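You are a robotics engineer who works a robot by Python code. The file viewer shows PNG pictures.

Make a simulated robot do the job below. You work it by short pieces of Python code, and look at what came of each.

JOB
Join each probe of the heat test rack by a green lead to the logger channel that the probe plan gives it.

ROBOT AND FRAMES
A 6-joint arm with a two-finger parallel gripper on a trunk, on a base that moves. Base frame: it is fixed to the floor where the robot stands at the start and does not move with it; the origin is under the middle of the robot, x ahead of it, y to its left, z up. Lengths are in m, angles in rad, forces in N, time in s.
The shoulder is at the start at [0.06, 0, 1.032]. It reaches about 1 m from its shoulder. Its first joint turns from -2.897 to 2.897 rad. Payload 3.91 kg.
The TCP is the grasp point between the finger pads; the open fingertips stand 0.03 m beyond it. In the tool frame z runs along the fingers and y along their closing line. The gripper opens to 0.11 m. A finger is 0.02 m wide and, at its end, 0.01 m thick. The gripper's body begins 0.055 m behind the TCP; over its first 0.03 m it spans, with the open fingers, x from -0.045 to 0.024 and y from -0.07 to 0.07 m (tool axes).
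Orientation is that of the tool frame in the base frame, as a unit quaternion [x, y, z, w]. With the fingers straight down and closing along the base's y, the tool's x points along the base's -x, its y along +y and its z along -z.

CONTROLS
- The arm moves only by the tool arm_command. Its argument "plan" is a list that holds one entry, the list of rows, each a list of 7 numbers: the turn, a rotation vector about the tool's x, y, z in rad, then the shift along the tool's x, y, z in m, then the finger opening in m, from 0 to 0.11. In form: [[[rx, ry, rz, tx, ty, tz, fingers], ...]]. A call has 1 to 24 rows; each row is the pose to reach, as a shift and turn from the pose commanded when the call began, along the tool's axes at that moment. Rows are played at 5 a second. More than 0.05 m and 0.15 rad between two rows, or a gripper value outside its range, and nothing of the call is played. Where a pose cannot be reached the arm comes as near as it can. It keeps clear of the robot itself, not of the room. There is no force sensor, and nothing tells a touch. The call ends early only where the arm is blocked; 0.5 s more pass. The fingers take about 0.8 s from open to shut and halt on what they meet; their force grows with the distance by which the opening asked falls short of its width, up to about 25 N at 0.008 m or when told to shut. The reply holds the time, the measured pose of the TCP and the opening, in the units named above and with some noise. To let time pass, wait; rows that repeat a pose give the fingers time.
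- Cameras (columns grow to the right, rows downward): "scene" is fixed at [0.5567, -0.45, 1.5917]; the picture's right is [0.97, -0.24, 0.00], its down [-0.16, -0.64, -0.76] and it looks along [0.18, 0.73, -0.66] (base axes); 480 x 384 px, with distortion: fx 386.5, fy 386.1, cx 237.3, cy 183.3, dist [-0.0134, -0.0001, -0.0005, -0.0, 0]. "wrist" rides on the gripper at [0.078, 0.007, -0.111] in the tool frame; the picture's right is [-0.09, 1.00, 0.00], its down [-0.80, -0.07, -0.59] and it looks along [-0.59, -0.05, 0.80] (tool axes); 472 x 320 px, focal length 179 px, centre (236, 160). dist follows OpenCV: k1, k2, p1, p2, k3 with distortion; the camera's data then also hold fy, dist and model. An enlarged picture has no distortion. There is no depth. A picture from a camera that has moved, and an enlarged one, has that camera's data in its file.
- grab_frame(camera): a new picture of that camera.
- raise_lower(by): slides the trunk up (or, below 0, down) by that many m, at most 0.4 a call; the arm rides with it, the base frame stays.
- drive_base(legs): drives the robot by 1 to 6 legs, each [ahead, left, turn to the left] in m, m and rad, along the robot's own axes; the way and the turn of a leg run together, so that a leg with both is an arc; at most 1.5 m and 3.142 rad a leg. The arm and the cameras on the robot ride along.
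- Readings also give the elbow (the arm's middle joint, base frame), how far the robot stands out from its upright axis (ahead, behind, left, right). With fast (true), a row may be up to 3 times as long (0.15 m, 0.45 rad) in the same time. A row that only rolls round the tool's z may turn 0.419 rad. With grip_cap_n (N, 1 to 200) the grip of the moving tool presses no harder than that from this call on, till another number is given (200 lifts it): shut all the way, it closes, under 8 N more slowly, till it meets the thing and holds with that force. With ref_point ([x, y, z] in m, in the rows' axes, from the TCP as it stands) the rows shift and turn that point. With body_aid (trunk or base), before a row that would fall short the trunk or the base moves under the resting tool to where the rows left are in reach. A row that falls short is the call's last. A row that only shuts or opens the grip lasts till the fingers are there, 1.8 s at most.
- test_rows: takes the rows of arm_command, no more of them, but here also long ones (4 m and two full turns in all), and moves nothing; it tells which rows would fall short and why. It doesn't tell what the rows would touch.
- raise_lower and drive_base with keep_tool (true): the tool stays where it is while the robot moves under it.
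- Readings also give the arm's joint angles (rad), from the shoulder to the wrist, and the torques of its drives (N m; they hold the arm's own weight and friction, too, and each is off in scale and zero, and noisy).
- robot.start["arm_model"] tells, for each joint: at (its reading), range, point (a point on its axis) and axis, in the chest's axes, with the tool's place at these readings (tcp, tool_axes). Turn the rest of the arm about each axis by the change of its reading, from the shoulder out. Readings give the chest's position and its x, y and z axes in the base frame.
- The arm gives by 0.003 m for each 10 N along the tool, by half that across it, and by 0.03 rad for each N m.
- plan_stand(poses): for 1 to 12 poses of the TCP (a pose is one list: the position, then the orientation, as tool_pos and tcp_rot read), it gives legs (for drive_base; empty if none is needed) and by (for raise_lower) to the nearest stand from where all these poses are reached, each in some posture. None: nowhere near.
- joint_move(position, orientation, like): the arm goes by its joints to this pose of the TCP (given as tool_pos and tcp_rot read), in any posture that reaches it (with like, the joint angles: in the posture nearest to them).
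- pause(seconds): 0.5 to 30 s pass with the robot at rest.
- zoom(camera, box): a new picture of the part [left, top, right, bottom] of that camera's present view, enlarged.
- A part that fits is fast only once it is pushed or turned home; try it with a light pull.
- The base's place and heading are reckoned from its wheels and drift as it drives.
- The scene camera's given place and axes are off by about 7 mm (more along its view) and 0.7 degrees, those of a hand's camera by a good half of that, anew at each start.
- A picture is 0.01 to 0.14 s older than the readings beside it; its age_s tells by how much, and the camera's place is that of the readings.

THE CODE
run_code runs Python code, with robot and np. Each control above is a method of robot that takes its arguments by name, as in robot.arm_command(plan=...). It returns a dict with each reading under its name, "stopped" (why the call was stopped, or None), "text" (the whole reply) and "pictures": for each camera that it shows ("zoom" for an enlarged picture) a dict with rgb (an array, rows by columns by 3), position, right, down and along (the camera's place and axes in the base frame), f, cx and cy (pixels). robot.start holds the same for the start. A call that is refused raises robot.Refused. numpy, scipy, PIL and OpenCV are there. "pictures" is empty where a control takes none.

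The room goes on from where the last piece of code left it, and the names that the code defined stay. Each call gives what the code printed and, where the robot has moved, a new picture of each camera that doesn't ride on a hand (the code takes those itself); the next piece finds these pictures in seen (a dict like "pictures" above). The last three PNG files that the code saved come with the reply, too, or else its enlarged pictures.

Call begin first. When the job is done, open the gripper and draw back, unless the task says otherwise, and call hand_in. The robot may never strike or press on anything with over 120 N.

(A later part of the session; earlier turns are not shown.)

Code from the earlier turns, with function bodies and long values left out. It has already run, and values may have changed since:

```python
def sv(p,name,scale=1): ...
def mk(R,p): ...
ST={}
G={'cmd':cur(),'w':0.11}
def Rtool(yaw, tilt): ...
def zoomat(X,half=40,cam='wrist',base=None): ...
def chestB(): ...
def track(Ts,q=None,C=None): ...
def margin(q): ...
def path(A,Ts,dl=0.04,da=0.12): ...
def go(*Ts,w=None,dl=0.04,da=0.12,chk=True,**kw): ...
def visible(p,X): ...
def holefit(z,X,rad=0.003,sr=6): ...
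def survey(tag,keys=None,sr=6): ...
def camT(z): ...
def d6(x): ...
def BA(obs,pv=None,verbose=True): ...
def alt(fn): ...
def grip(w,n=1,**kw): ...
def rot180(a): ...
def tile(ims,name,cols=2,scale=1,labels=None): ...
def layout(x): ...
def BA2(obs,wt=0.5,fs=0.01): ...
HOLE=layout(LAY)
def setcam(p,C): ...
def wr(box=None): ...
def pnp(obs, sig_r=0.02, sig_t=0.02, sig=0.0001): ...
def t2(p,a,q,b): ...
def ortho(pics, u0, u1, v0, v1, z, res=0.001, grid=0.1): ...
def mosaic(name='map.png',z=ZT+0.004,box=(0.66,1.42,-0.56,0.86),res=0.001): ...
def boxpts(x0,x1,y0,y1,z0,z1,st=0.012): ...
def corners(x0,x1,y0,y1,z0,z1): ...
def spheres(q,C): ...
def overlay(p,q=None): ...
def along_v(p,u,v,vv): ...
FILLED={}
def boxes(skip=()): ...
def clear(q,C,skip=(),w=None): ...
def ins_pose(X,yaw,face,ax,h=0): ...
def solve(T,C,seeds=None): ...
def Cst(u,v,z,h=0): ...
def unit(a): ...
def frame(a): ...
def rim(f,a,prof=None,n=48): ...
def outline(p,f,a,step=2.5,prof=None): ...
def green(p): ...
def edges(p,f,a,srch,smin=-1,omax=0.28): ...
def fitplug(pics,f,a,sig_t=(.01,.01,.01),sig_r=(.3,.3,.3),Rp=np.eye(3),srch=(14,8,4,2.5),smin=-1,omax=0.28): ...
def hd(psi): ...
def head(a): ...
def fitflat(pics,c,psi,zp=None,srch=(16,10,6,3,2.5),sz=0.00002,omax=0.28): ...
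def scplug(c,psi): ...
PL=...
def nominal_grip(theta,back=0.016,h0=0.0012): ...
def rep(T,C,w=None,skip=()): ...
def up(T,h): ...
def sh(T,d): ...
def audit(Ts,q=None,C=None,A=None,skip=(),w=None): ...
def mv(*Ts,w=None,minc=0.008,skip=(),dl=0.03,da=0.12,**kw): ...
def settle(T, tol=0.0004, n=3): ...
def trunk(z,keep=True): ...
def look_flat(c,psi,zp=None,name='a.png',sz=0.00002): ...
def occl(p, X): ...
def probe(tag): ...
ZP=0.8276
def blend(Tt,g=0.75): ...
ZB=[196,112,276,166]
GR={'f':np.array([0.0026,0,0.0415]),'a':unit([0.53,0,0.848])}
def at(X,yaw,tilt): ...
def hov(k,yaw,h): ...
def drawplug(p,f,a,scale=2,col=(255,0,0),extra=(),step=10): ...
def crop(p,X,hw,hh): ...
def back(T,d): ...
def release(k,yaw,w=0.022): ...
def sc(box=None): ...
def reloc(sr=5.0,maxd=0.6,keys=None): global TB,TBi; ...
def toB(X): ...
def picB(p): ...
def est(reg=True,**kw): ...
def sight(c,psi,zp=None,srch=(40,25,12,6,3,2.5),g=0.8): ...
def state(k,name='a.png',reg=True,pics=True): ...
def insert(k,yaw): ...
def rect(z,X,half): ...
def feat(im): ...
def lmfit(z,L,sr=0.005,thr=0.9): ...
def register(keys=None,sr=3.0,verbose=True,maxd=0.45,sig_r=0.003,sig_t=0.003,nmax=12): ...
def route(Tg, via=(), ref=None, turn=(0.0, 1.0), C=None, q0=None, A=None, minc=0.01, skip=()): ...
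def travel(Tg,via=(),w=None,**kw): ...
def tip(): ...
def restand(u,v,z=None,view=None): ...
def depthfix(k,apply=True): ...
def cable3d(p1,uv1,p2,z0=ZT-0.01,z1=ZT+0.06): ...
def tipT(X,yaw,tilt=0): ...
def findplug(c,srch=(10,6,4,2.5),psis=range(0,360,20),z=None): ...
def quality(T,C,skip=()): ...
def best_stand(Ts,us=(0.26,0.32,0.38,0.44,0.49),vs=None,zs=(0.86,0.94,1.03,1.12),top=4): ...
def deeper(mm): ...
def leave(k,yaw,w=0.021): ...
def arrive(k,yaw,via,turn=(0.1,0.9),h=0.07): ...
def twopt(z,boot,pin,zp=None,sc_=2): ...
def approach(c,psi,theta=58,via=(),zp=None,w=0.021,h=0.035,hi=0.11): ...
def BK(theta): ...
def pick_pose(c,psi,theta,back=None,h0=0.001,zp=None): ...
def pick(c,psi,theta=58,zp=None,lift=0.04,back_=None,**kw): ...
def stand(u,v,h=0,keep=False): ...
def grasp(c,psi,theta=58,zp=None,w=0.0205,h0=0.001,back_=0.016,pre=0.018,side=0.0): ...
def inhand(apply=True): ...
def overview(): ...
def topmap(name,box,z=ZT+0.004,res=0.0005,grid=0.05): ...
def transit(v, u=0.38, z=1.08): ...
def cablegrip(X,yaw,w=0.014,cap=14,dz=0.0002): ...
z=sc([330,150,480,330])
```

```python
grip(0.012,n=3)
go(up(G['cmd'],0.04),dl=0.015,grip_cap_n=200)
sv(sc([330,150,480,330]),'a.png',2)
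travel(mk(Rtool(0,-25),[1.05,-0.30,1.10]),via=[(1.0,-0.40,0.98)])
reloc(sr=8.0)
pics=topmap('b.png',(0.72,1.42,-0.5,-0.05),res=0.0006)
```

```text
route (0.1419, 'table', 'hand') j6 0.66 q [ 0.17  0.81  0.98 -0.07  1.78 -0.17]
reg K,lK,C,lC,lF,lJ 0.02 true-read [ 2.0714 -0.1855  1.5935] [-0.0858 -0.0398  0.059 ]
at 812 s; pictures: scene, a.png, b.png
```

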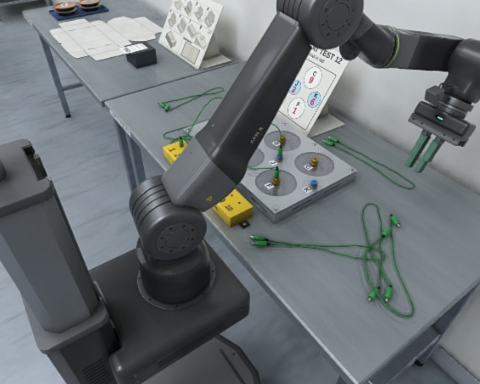

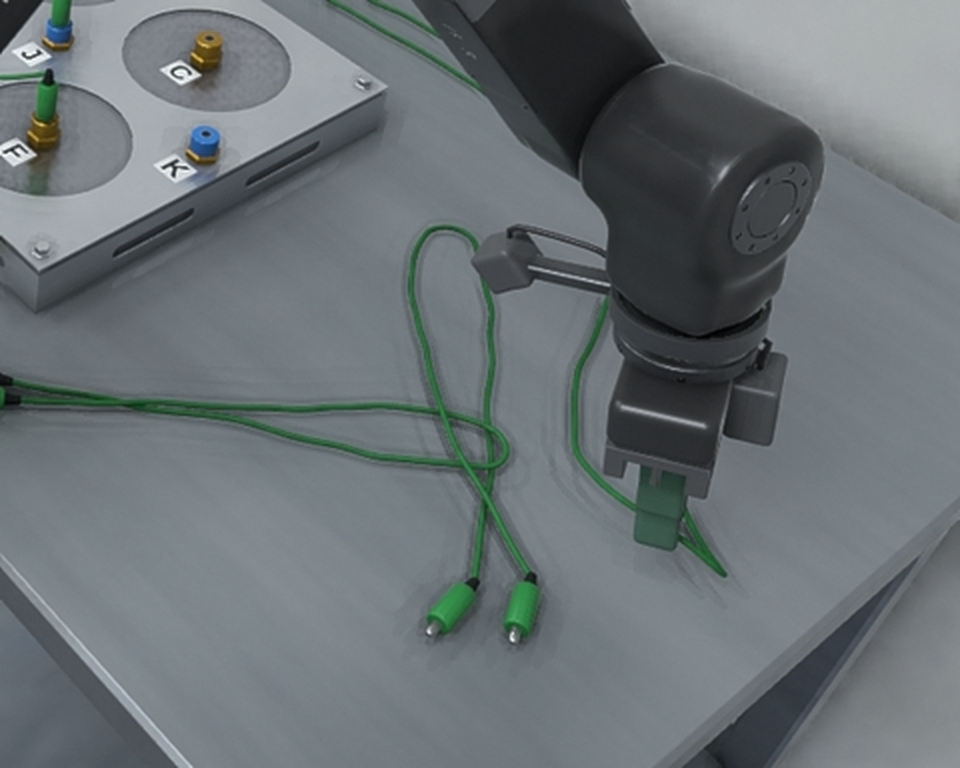

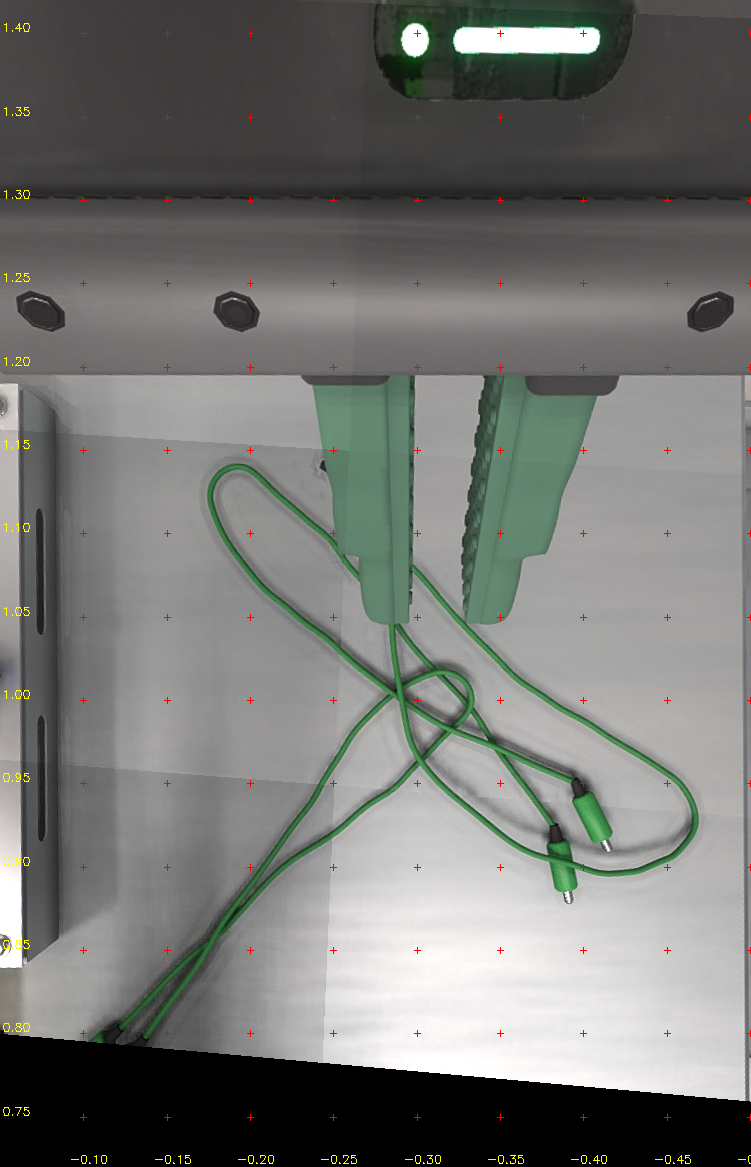

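```python
z=sc([335,195,455,325]);sv(z,'a.png',2.5)
sv(sc([365,205,415,245]),'b.png',2)
```

```text
at 812 s; pictures: a.png, b.png
```

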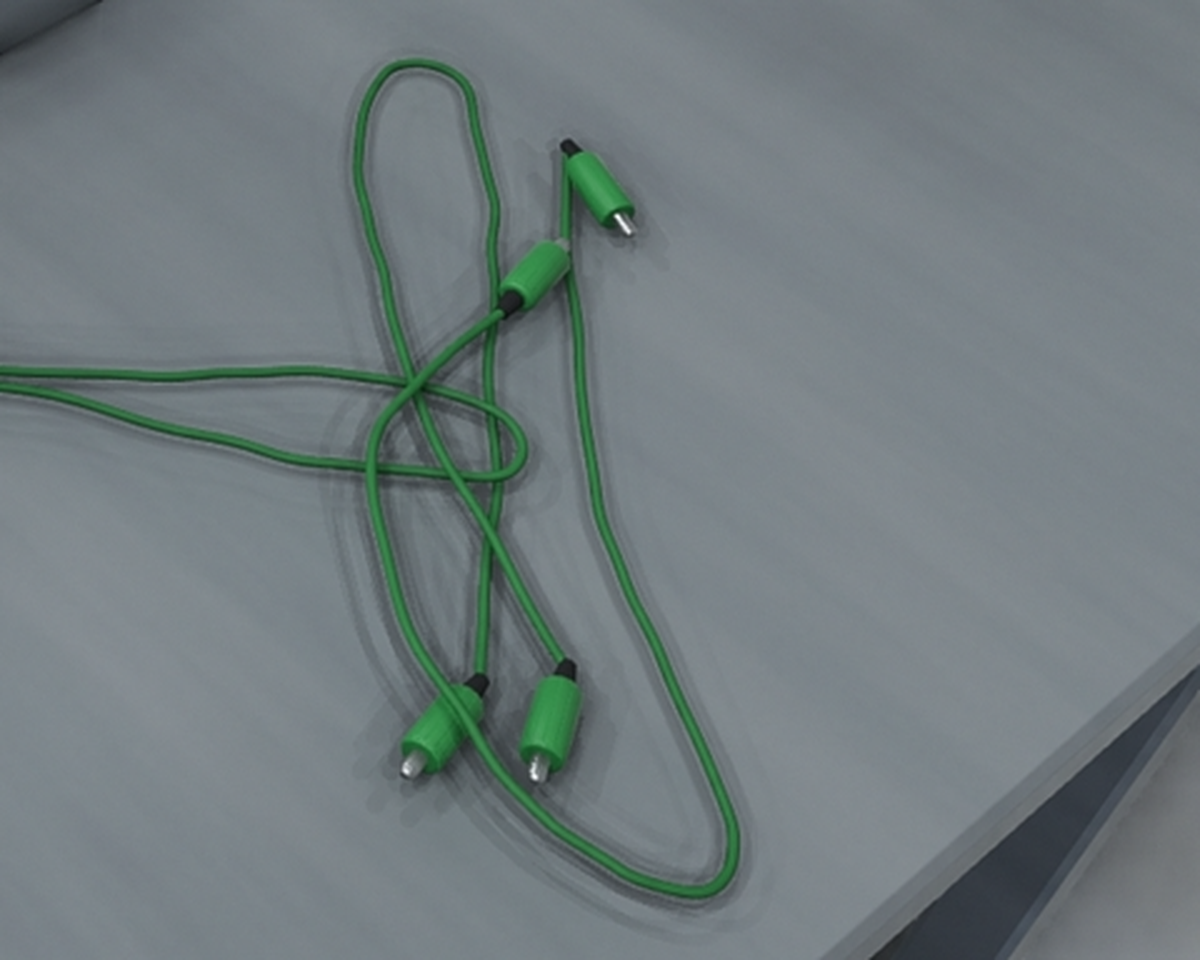

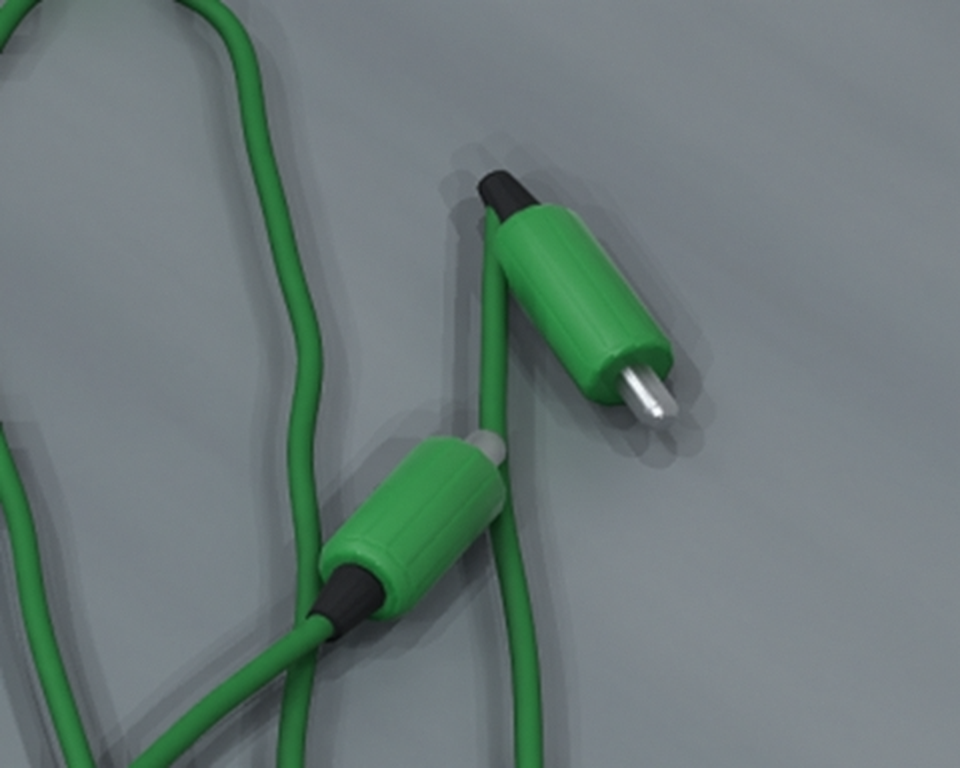

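```python
z=sc([365,205,415,245])
c,psi=twopt(z,(325,625),(487,448));print(c,psi)
print(twopt(z,(495,182),(660,412)))
```

```text
[ 1.0744 -0.2794  0.8276] 10.6 ([86], 0.15) len 45.4
[ 1.0744 -0.2794  0.8276] 10.64092137403806
[ 1.1302 -0.2637  0.8276] -112.3 ([99], 0.24) len 46.0
(array([ 1.1302, -0.2637,  0.8276]), -112.2753943368944)
at 812 s; pictures: 3062_zoom.png
```

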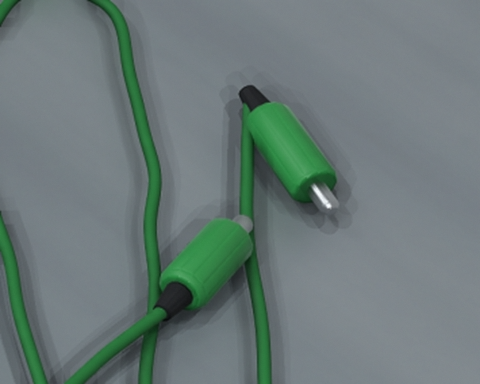

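```python
PL['P2a']=(np.array([1.0744,-0.2794,ZP]),10.6);PL['P2b']=(np.array([1.1302,-0.2637,ZP]),-112.3)
c,psi=PL['P2a']
for th in (58,50):
  for st in [(0.48,-0.135,1.077),(0.48,-0.135,0.92),(0.38,-0.135,0.92),(0.38,-0.135,1.077),(0.38,-0.05,0.92),(0.36,0.0,0.9)]:
    print(th,st,rep(pick_pose(c,psi,th),Cst(*st)))
```

```text
58 (0.48, -0.135, 1.077) [([0.57, 1.07, 1.7, 2.15, 0.77, 0.37], (0.0235, 'table', 'hand'))]
58 (0.48, -0.135, 0.92) [([0.51, 0.65, 1.73, 1.75, 0.59, 0.94], (0.0235, 'table', 'hand'))]
58 (0.38, -0.135, 0.92) [([0.39, 0.77, 1.46, 1.59, 0.48, 1.22], (0.0235, 'table', 'hand'))]
58 (0.38, -0.135, 1.077) [([0.45, 1.11, 1.43, 2.05, 0.6, 0.63], (0.0235, 'table', 'hand'))]
58 (0.38, -0.05, 0.92) [([0.52, 0.82, 1.34, 1.42, 0.59, 1.33], (0.0235, 'table', 'hand'))]
58 (0.36, 0.0, 0.9) [([0.56, 0.86, 1.19, 1.26, 0.65, 1.5], (0.0235, 'table', 'hand'))]
50 (0.48, -0.135, 1.077) [([0.52, 1.0, 1.67, 2.0, 0.58, 0.57], (0.0377, 'table', 'hand'))]
50 (0.48, -0.135, 0.92) [([0.43, 0.61, 1.68, 1.4, 0.46, 1.34], (0.0377, 'table', 'hand'))]
50 (0.38, -0.135, 0.92) [([0.31, 0.74, 1.41, 1.15, 0.41, 1.69], (0.0377, 'table', 'hand'))]
50 (0.38, -0.135, 1.077) [([0.39, 1.06, 1.38, 1.77, 0.44, 0.96], (0.0377, 'table', 'hand'))]
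50 (0.38, -0.05, 0.92) [([0.46, 0.8, 1.3, 1.08, 0.55, 1.68], (0.0377, 'table', 'hand'))]
50 (0.36, 0.0, 0.9) [([0.51, 0.84, 1.15, 0.96, 0.64, 1.79], (0.0377, 'table', 'hand'))]
at 812 s; pictures: none, as the robot has not moved
```

```python
mv(mk(Rtool(0,-10),[1.02,-0.25,1.10]))
stand(0.37,-0.04,keep=True);trunk(0.93)
reloc(sr=8.0)
c,psi=approach(c,psi,58,zp=ZP+0.002,h=0.04)
```

```text
chest [ 0.3755 -0.043   1.0761]
reg K,lK,lF,C,lC,lJ,B,lB 0.02 true-read [-3.4109  1.8142  1.7728] [-0.0454 -0.0275  0.1578]
[([0.52, 0.86, 1.3, 1.42, 0.59, 1.33], (0.0255, 'table', 'hand'))]
route (0.1355, 'table', 'hand') j6 0.63 q [0.49 0.68 1.26 1.12 0.63 1.71]
plug [ 1.0752 -0.279   0.8296] 10.8 ([124], 0.13) shift [ 0.8  0.4 -0. ]
at 828 s; pictures: scene, a.png
```

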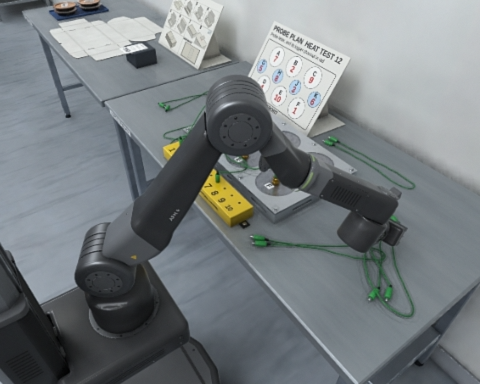

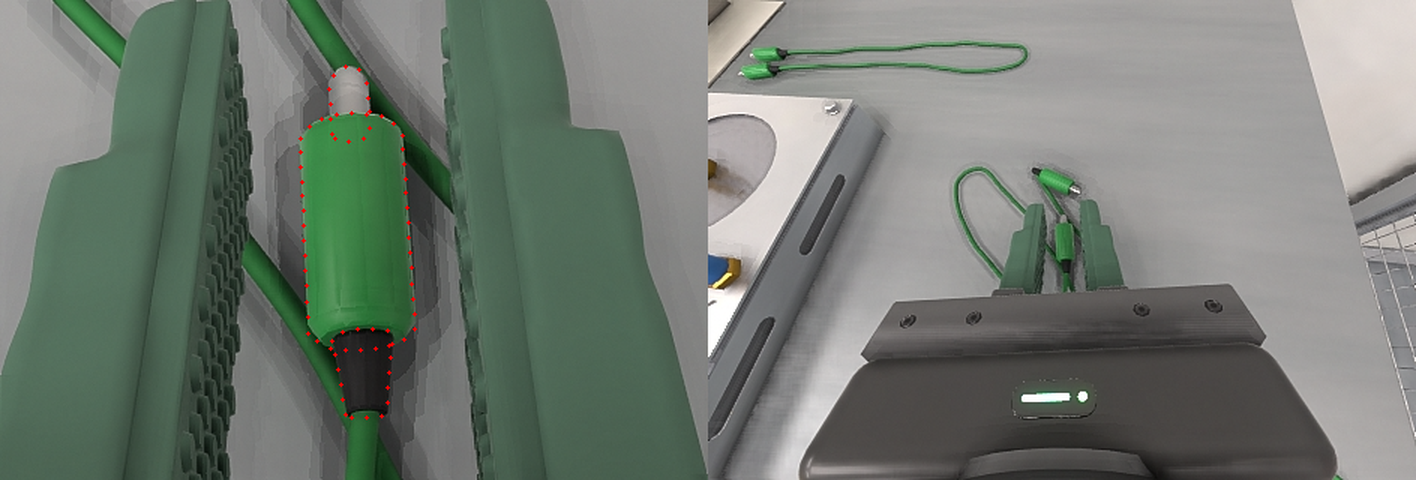

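```python
c,psi,im=sight(c,psi,None)
ims=pick(c,psi,58,h0=0.0022,lift=0.03)
tile(ims+[wr(ZB),wr()],'a.png',cols=2)
```

```text
plug [ 1.0758 -0.279   0.8276] 10.9 ([128], 0.13) shift [ 0.6 -0.1  0. ]
byz [0.0011 0.0007 0.0399] ([142], 0.29) byscale [0.0001 0.0006 0.0417] ([154], 0.2) dz -1.73 a [0.5295 0.0053 0.8483] off [-0.8 -0.8 -1.7]
byz [ 0.002  -0.      0.0404] ([143], 0.22) byscale [ 0.0012 -0.0002  0.0418] ([150], 0.18) dz -1.39 a [0.5338 0.0025 0.8456] off [-0.2  0.1 -0.9]
width 0.0126
GR {'f': array([ 0.0014, -0.0001,  0.0414]), 'a': array([0.5338, 0.    , 0.8456])}
 inhand rim shift mm -0.18 (24)
at 832 s; pictures: scene, a.png
```

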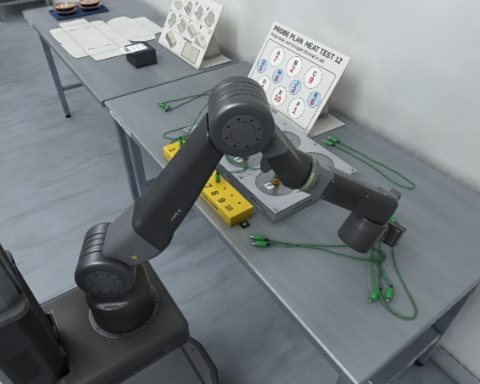

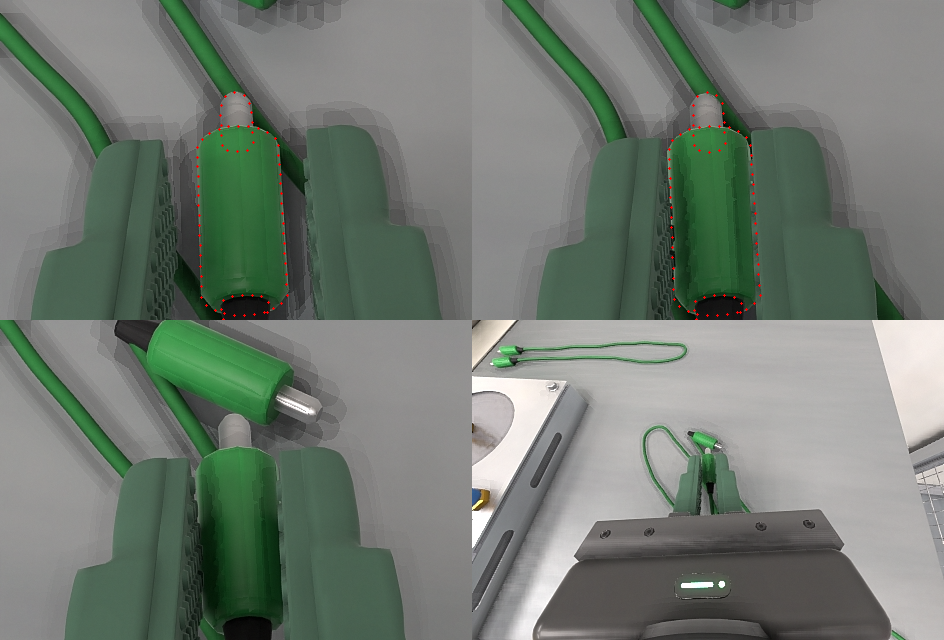

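```python
mv(up(G['cmd'],0.10),dl=0.02)
Tg=at([0.97,-0.22,1.06],0,32)
Ts,a=route(Tg,via=[(1.05,-0.28,1.05)],ref=GR['f'],turn=(0.2,1.0));print({k:v for k,v in a.items() if k!='Q'},ST['joint angles'])
travel(Tg,via=[(1.05,-0.28,1.05)],ref=GR['f'],turn=(0.2,1.0))
sv(sc([270,130,480,330]),'a.png',2)
```

```text
{'ok': True, 'clear': (0.1625, 'table', 'hand'), 'j6': 0.66, 'margin': 1.03, 'q': array([ 0.27,  0.32,  1.32,  0.17,  0.96, -0.33])} [0.485, 0.665, 0.0, 1.234, 1.068, 0.651, 1.773]
route (0.1625, 'table', 'hand') j6 0.66 q [ 0.27  0.32  1.32  0.17  0.96 -0.33]
at 842 s; pictures: scene, a.png
```

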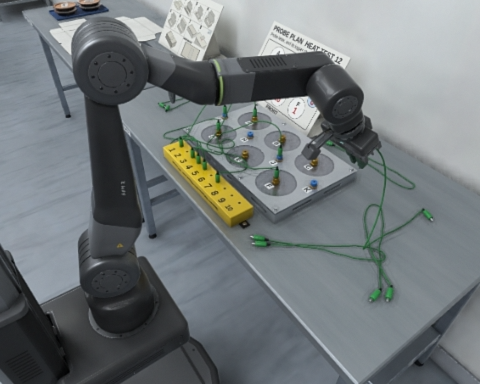

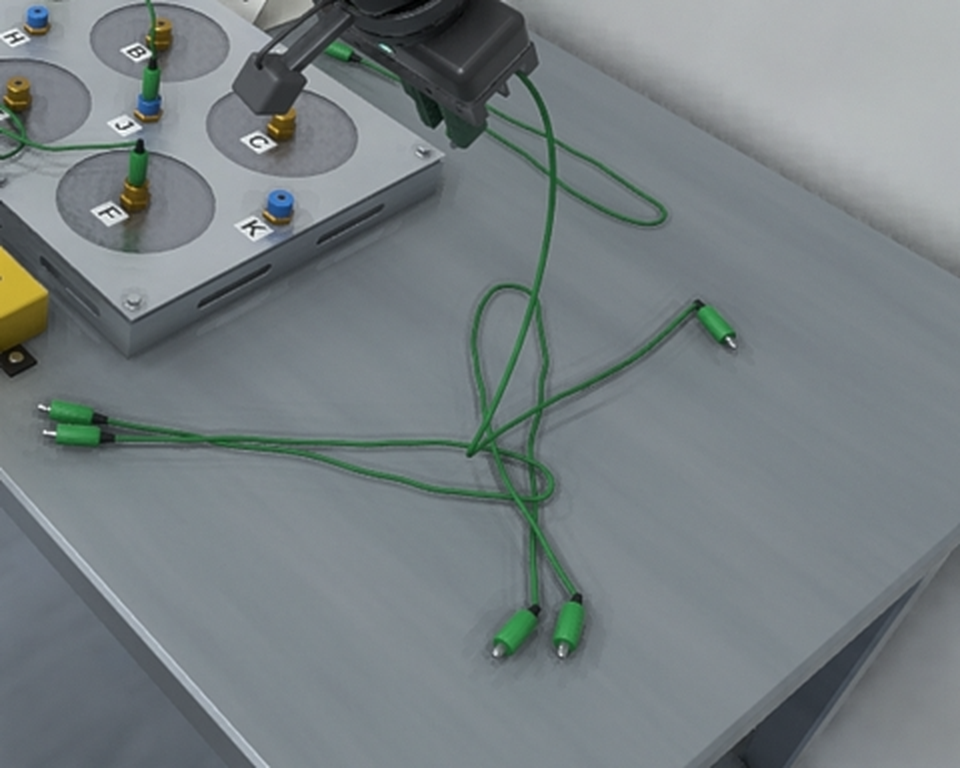

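```python
print(rep(hov(10,0,0.0),chestB()),rep(hov(10,0,0.0),Cst(0.37,-0.04,0.88)))
trunk(0.89)
arrive(10,0,via=[(0.85,-0.10,1.02),(0.785,0.005,0.96)])
```

```text
Traceback (most recent call last):
  File "code122", line 1, in <module>
    print(rep(hov(10,0,0.0),chestB()),rep(hov(10,0,0.0),Cst(0.37,-0.04,0.88)))
              ~~~^^^^^^^^^^
  File "code29", line 6, in hov
    def hov(k,yaw,h): return ins_pose(HOLE[k],yaw,GR['f'],GR['a'],h)
                                      ~~~~^^^
KeyError: 10
at 842 s; pictures: none, as the robot has not moved
```

```python
print(list(HOLE),FILLED)
print(rep(hov('10',0,0.0),chestB()),rep(hov('10',0,0.0),Cst(0.37,-0.04,0.88)))
trunk(0.89)
arrive('10',0,via=[(0.85,-0.10,1.02),(0.785,0.005,0.96)])
```

```text
['A', 'B', 'C', 'D', 'E', 'F', 'G', 'H', 'J', 'K', '1', '2', '3', '4', '5', '6', '7', '8', '9', '10'] {'4': True, 'D': True, 'G': True, '5': True, 'A': True, '7': True, 'J': True, '3': True, 'F': True, '1': True}
[([-0.24, 0.21, 2.36, -1.37, 0.13, 1.57], (0.0646, 'plug7', 'hand'))] [([-0.41, 0.06, 2.21, -0.57, 0.41, 0.88], (0.0646, 'plug7', 'hand'))]
route (0.1199, 'plug7', 'hand') j6 0.64 q [-0.44 -0.06  2.07 -0.38  0.64  0.69]
 inhand rim shift mm -0.17 (27)
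 depthfix: boot not clear [-10.5 -11.3 -12.1]
 face-hole [-0.67 -1.86 22.2 ] cmd z 22.2 axis [ 0.005 -0.   ] w 0.0127 tq [-4.1  -5.28] reg d10,d9,d8,10,9,d7,8,d6,6 0.02
at 849 s; pictures: scene, a.png
```

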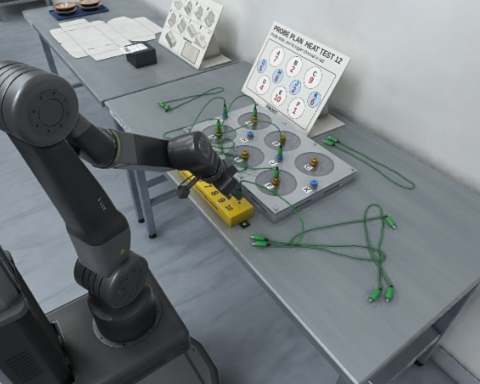

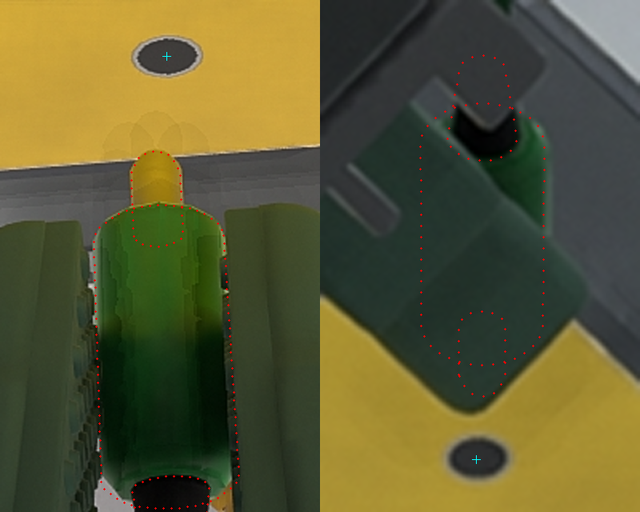

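```python
deeper(0.7)
d=insert('10',0);print(d)
```

```text
inhand rim shift mm -0.00 (26)
 face-hole [-0.05 -1.86 21.87] cmd z 21.8 axis [ 0.005 -0.   ] w 0.0127 tq [-4.1  -5.28] reg d10,d9,d8,10,9,d7,8,d6,6 0.02
 face-hole [ 0.49  0.63 13.27] cmd z 13.0 axis [ 0.005 -0.   ] w 0.0127 tq [-4.33 -4.91] reg d10,d9,d8,10,d7,9,8,d6,6 0.02
 face-hole [-0.06  0.19  6.41] cmd z 4.5 axis [-0.    -0.001] w 0.0127 tq [-2.68 -2.53] reg d10,d9,d8,d7,9,8,d6,6 0.02
 inhand rim shift mm 0.10 (26)
 face-hole [-0.05  0.15  0.24] cmd z -5.5 axis [ 0.011 -0.001] w 0.0127 tq [0.79 1.08] reg d10,d9,d8,d7,9,8,d6,6 0.02
 face-hole [0.06 0.15 0.22] cmd z 0.8 axis [-0.002 -0.   ] w 0.0127 tq [-5.57 -4.47] reg d10,d9,d8,d7,9,8,d6,6 0.03
 face-hole [-0.05  0.09  0.2 ] cmd z -5.0 axis [0.013 0.   ] w 0.0127 tq [1.34 2.54] reg d10,d9,d8,9,d7,8,d6,6 0.03
 inhand rim shift mm 0.07 (26)
[-0.048   0.0876  0.2001]
at 853 s; pictures: scene, a.png
```

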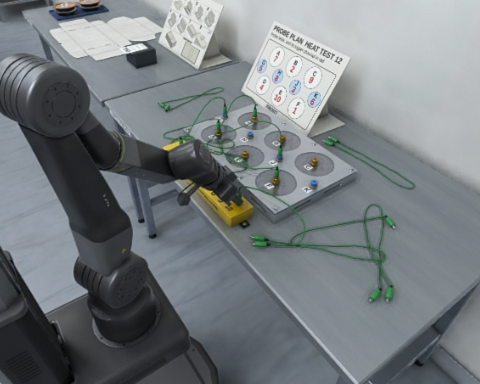

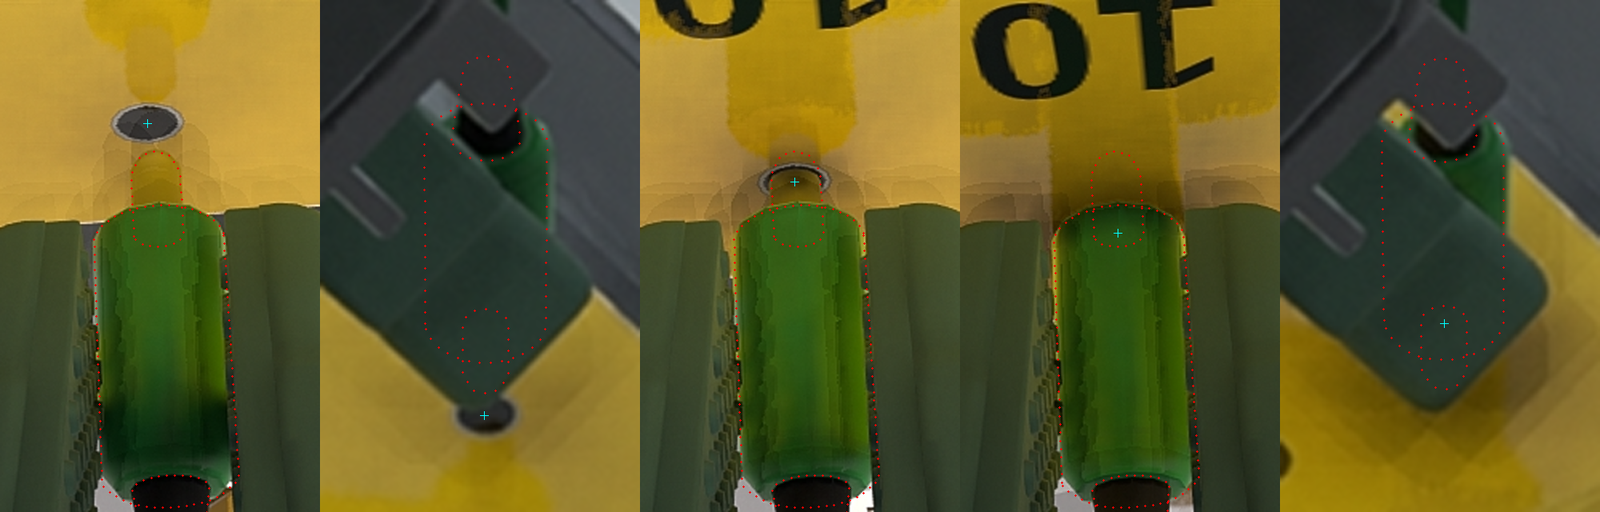

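```python
leave('10',0)
mv(up(G['cmd'],0.10))
z=sc([225,170,425,320]);sv(z,'a.png',2.5)
z=sc([365,200,415,240]);sv(z,'b.png',2)
```

```text
at 859 s; pictures: scene, a.png, b.png
```

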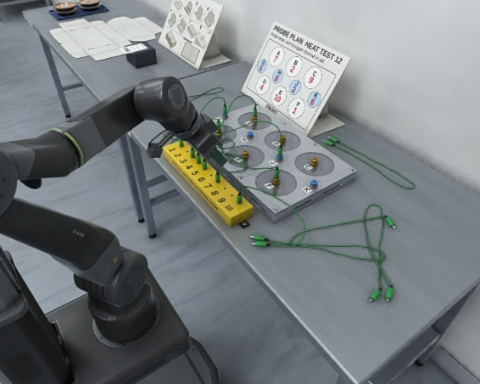

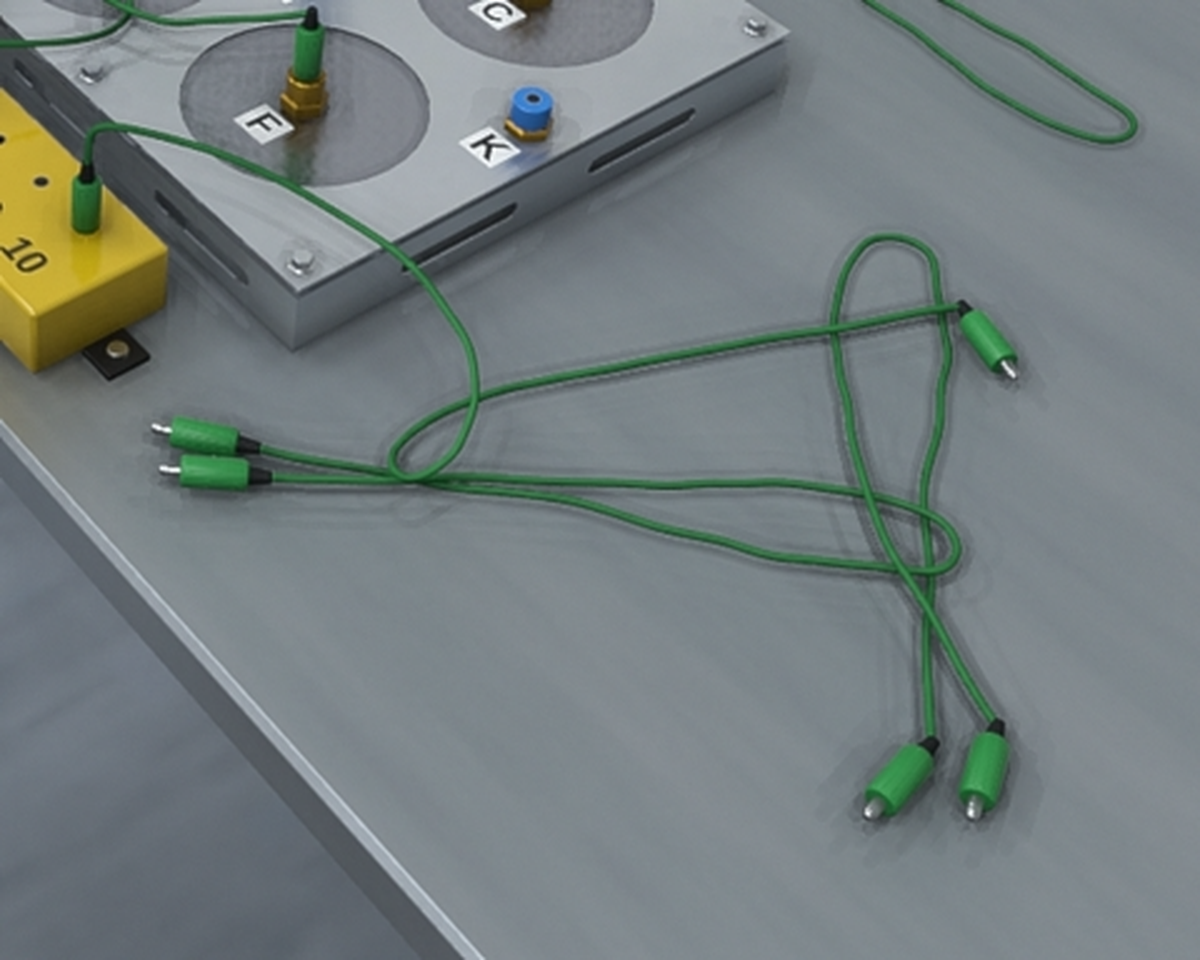

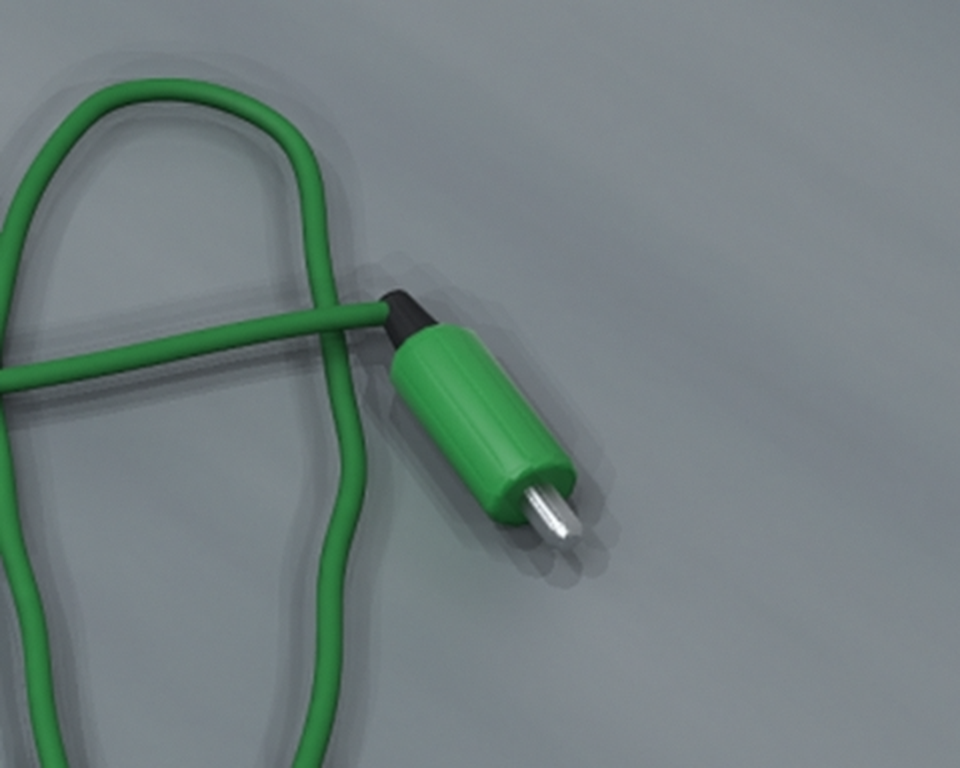

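```python
c,psi=twopt(z,(393,297),(568,532))
for th in (58,50):
  for st in [(0.37,-0.04,0.89),(0.37,-0.04,1.05),(0.48,-0.04,0.92),(0.48,-0.04,1.05),(0.48,0.05,1.05)]:
    print(th,st,rep(pick_pose(c,psi,th),Cst(*st)))
for yaw in (-30,0,30,60):
  for st in [(0.37,-0.04,0.89),(0.37,-0.04,1.05),(0.48,-0.04,0.92),(0.48,-0.04,1.05),(0.48,0.05,1.05)]:
    print('E',yaw,st,rep(hov('E',yaw,0),Cst(*st)))
```

```text
[ 1.1149 -0.2589  0.8276] -111.5 ([107], 0.52) len 47.0
58 (0.37, -0.04, 0.89) [([-0.0, 1.34, 0.47, -0.93, 1.75, -1.16], (-0.0078, 'rack', 'arm5'))]
58 (0.37, -0.04, 1.05) [([-0.0, 1.56, 0.44, -0.91, 1.63, -1.01], (-0.0038, 'rack', 'arm5'))]
58 (0.48, -0.04, 0.92) [([-0.0, 1.08, 1.12, -0.91, 1.51, -0.85], (0.0014, 'rack', 'arm5'))]
58 (0.48, -0.04, 1.05) [([-0.0, 1.29, 1.1, -0.93, 1.4, -0.7], (0.0073, 'rack', 'arm5'))]
58 (0.48, 0.05, 1.05) [([0.14, 1.31, 1.05, -1.02, 1.33, -0.78], (0.0041, 'rack', 'arm5'))]
50 (0.37, -0.04, 0.89) [([0.01, 1.29, 0.49, -0.81, 1.71, -1.18], (0.0225, 'rack', 'arm5'))]
50 (0.37, -0.04, 1.05) [([0.01, 1.5, 0.5, -0.8, 1.55, -1.02], (0.0261, 'rack', 'arm5'))]
50 (0.48, -0.04, 0.92) [([0.02, 1.03, 1.13, -0.81, 1.44, -0.9], (0.0294, 'rack', 'arm5'))]
50 (0.48, -0.04, 1.05) [([0.02, 1.24, 1.13, -0.84, 1.3, -0.75], (0.0345, 'rack', 'arm5'))]
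50 (0.48, 0.05, 1.05) [([0.16, 1.26, 1.07, -0.91, 1.24, -0.84], (0.0313, 'rack', 'arm5'))]
E -30 (0.37, -0.04, 0.89) [([-0.71, 0.54, 1.59, -0.68, 0.93, 1.62], (0.0471, 'plug4', 'hand'))]
E -30 (0.37, -0.04, 1.05) [([-0.68, 0.81, 1.75, -1.01, 0.63, 2.06], (0.0471, 'plug4', 'hand'))]
E -30 (0.48, -0.04, 0.92) [([-0.89, 0.42, 1.89, -0.74, 0.89, 1.91], (0.0471, 'plug4', 'hand'))]
E -30 (0.48, -0.04, 1.05) [([-0.83, 0.7, 2.02, -1.13, 0.61, 2.37], (0.0471, 'plug4', 'hand'))]
E -30 (0.48, 0.05, 1.05) [([-0.58, 0.64, 2.2, -1.5, 0.5, 2.53], (0.0471, 'plug4', 'hand'))]
E 0 (0.37, -0.04, 0.89) [([-0.63, 0.44, 1.73, -0.6, 0.59, 1.07], (0.0485, 'plug5', 'hand'))]
E 0 (0.37, -0.04, 1.05) [([-0.48, 0.74, 1.92, -1.7, 0.25, 2.12], (0.0485, 'plug5', 'hand'))]
E 0 (0.48, -0.04, 0.92) [([-0.79, 0.31, 2.05, -0.86, 0.52, 1.49], (0.0485, 'plug5', 'hand'))]
E 0 (0.48, -0.04, 1.05) [([-0.57, 0.63, 2.18, -2.06, 0.33, 2.58], (0.0485, 'plug5', 'hand'))]
E 0 (0.48, 0.05, 1.05) [([-0.21, 0.58, 2.24, -2.69, 0.26, 2.88], (0.0485, 'plug5', 'hand'))]
E 30 (0.37, -0.04, 0.89) [([-0.5, 0.41, 1.66, 0.03, 0.51, -0.04], (0.0484, 'plug7', 'hand'))]
E 30 (0.37, -0.04, 1.05) [([-0.5, 0.71, 1.78, 0.14, 0.1, -0.16], (0.0484, 'plug7', 'hand'))]
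E 30 (0.48, -0.04, 0.92) [([-0.66, 0.26, 2.02, -0.24, 0.31, 0.35], (0.0484, 'plug7', 'hand'))]
E 30 (0.48, -0.04, 1.05) []
E 30 (0.48, 0.05, 1.05) [([-0.27, 0.53, 2.01, 1.17, 0.15, -1.38], (0.0484, 'plug7', 'hand'))]
E 60 (0.37, -0.04, 0.89) [([-0.34, 0.46, 1.49, 0.5, 0.81, -0.99], (0.0524, 'plugJ', 'hand'))]
E 60 (0.37, -0.04, 1.05) [([-0.31, 0.74, 1.58, 0.79, 0.53, -1.37], (0.0524, 'plugJ', 'hand'))]
E 60 (0.48, -0.04, 0.92) [([-0.44, 0.3, 1.82, 0.55, 0.62, -1.0], (0.0524, 'plugJ', 'hand'))]
E 60 (0.48, -0.04, 1.05) [([-0.38, 0.6, 1.87, 1.01, 0.4, -1.57], (0.0524, 'plugJ', 'hand'))]
E 60 (0.48, 0.05, 1.05) [([-0.12, 0.58, 1.9, 1.02, 0.53, -1.8], (0.0524, 'plugJ', 'hand'))]
at 859 s; pictures: none, as the robot has not moved
```

```python
mv(mk(Rtool(0,20),[0.85,0.0,1.13]))
trunk(0.97);stand(0.47,-0.04,keep=True)
mv(mk(Rtool(0,0),[0.98,0.0,1.15]))
reloc(sr=8.0)
sv(sc([200,115,330,219]),'b.png',2)
c,psi=approach(c,psi,48,via=[(1.08,-0.2,1.08)])
```

```text
chest [ 0.4672 -0.0392  0.9675]
reg lF,K,lK,E,lJ,C,lC,B,H,lH,lA 0.02 true-read [ 0.5437 -1.3499  2.0371] [-0.1058  0.0758  0.0479]
[([0.02, 1.11, 1.1, -0.79, 1.38, -0.88], (0.0373, 'rack', 'arm5'))]
route (0.1308, 'rack', 'hand') j6 1.52 q [ 0.02  0.97  1.04 -0.77  1.52 -1.02]
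plug [ 1.116  -0.2601  0.8276] -111.0 ([169], 0.27) shift [ 1.1 -1.2 -0. ]
at 872 s; pictures: scene, b.png, a.png
```

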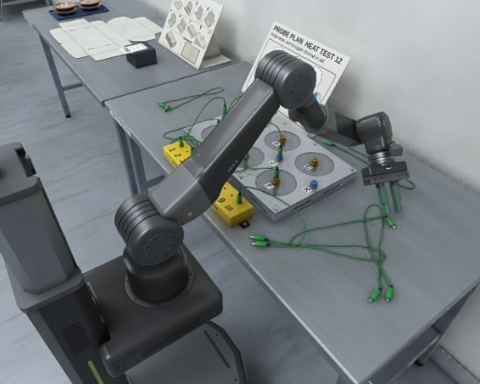

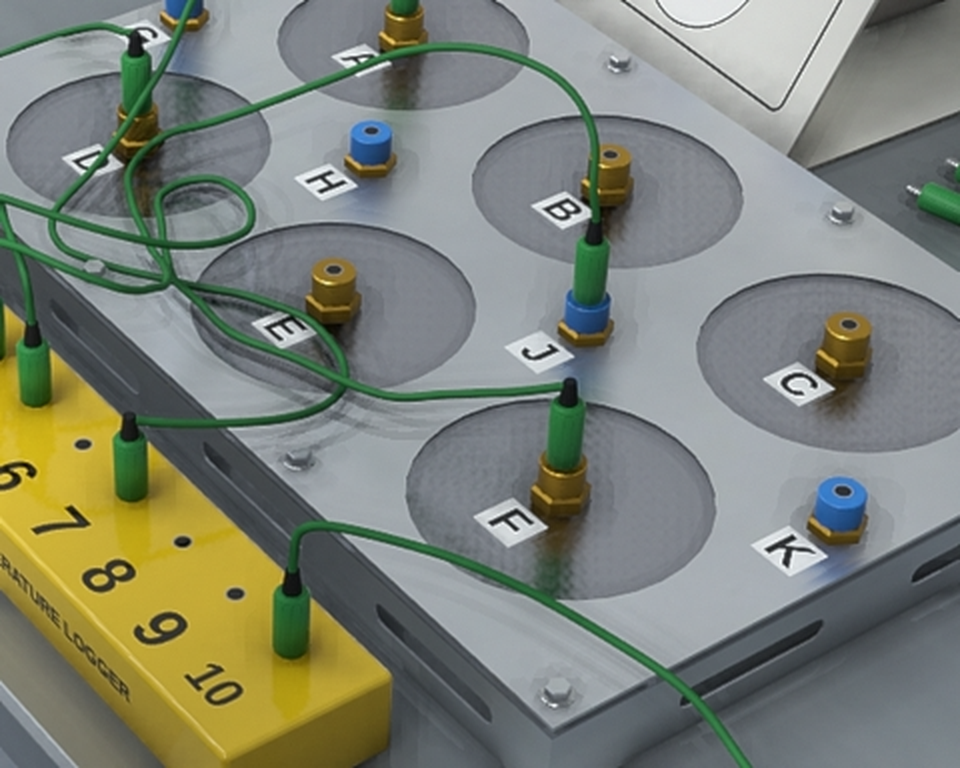

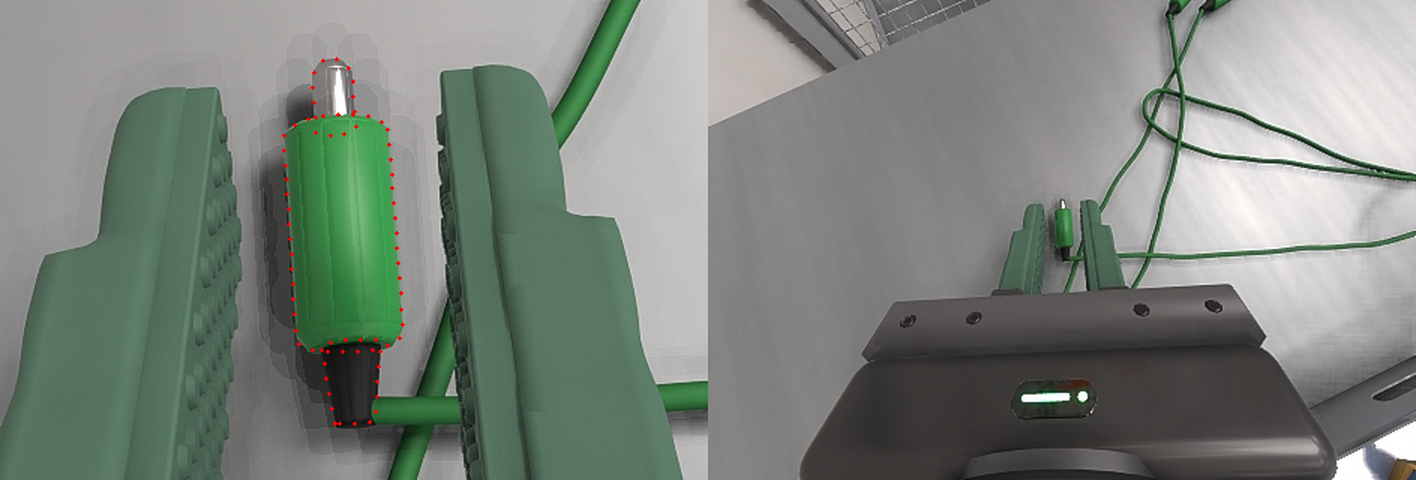

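```python
ims=pick(c,psi,48,h0=0.002,lift=0.04)
tile(ims+[wr(ZB),wr()],'a.png',cols=2)
```

```text
byz [ 0.0058 -0.0002  0.0417] ([180], 0.63) byscale [ 0.0045 -0.0003  0.0444] ([188], 0.13) dz -2.76 a [0.6728 0.0053 0.7398] off [-0.2 -1.4 -2.8]
byz [0.0066 0.0001 0.0397] ([177], 0.59) byscale [0.0046 0.     0.0436] ([190], 0.13) dz -4.09 a [0.6724 0.0089 0.7401] off [-0.3 -0.6 -1.9]
width 0.0124
GR {'f': array([ 0.0052, -0.0001,  0.0425]), 'a': array([0.6724, 0.    , 0.7402])}
 inhand rim shift mm -0.16 (28)
at 876 s; pictures: scene, a.png
```

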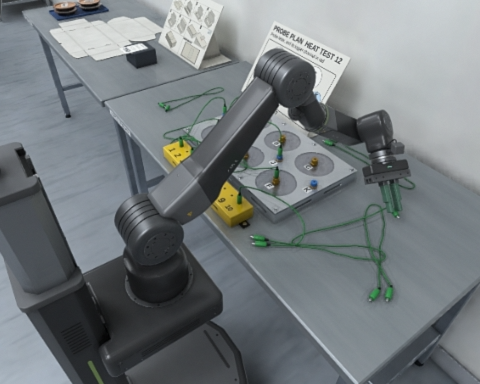

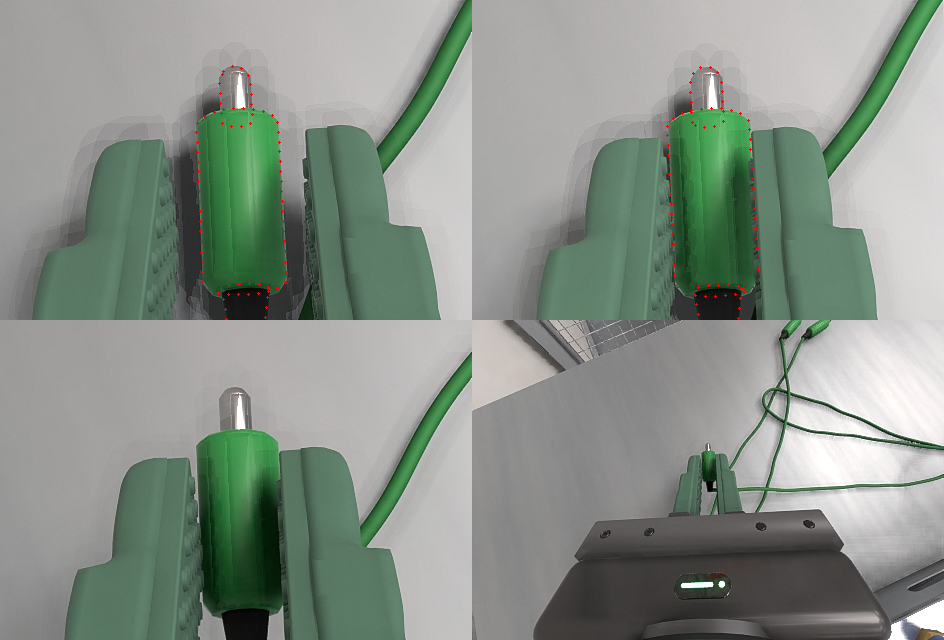

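```python
mv(up(G['cmd'],0.10),dl=0.02)
for yaw in (0,20,40):
  for st in [(0.37,-0.04,0.89),(0.47,-0.04,0.89),(0.47,-0.04,0.97),(0.40,0.06,0.89)]:
    print('E',yaw,st,rep(hov('E',yaw,0),Cst(*st)))
travel(at([0.95,-0.17,1.05],0,40),via=[(1.08,-0.24,1.02)],ref=GR['f'])
sv(sc([200,100,420,280]),'a.png',2)
```

```text
E 0 (0.37, -0.04, 0.89) [([-0.61, 0.43, 1.89, -1.15, 0.43, 1.59], (0.028, 'plug5', 'hand'))]
E 0 (0.47, -0.04, 0.89) [([-0.77, 0.27, 2.11, -1.24, 0.51, 1.81], (0.028, 'plug5', 'hand'))]
E 0 (0.47, -0.04, 0.97) [([-0.64, 0.45, 2.2, -1.89, 0.43, 2.43], (0.028, 'plug5', 'hand'))]
E 0 (0.4, 0.06, 0.89) [([-0.37, 0.29, 2.09, -1.33, 0.26, 1.61], (0.028, 'plug5', 'hand'))]
E 20 (0.37, -0.04, 0.89) [([-0.52, 0.39, 1.9, -0.79, 0.16, 0.91], (0.0234, 'plug7', 'hand'))]
E 20 (0.47, -0.04, 0.89) [([-0.56, 0.22, 2.18, -1.46, 0.14, 1.62], (0.0234, 'plug7', 'hand'))]
E 20 (0.47, -0.04, 0.97) [([-0.35, 0.38, 2.03, 2.62, 0.0, -2.62], (0.0234, 'plug7', 'hand'))]
E 20 (0.4, 0.06, 0.89) [([-0.36, 0.26, 1.95, -0.03, 0.2, 0.03], (0.0234, 'plug7', 'hand'))]
E 40 (0.37, -0.04, 0.89) [([-0.41, 0.39, 1.68, 0.51, 0.41, -0.69], (0.0299, 'plug7', 'hand'))]
E 40 (0.47, -0.04, 0.89) [([-0.55, 0.19, 1.95, 0.36, 0.28, -0.46], (0.0299, 'plug7', 'hand'))]
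E 40 (0.47, -0.04, 0.97) [([-0.46, 0.37, 1.95, 1.04, 0.19, -1.21], (0.0299, 'plug7', 'hand'))]
E 40 (0.4, 0.06, 0.89) [([-0.15, 0.29, 1.76, 0.74, 0.55, -1.09], (0.0299, 'plug7', 'hand'))]
route (0.1609, 'logger', 'arm16') j6 0.65 q [ 0.24  0.02  1.81  0.26  0.65 -0.39]
at 881 s; pictures: scene, a.png
```

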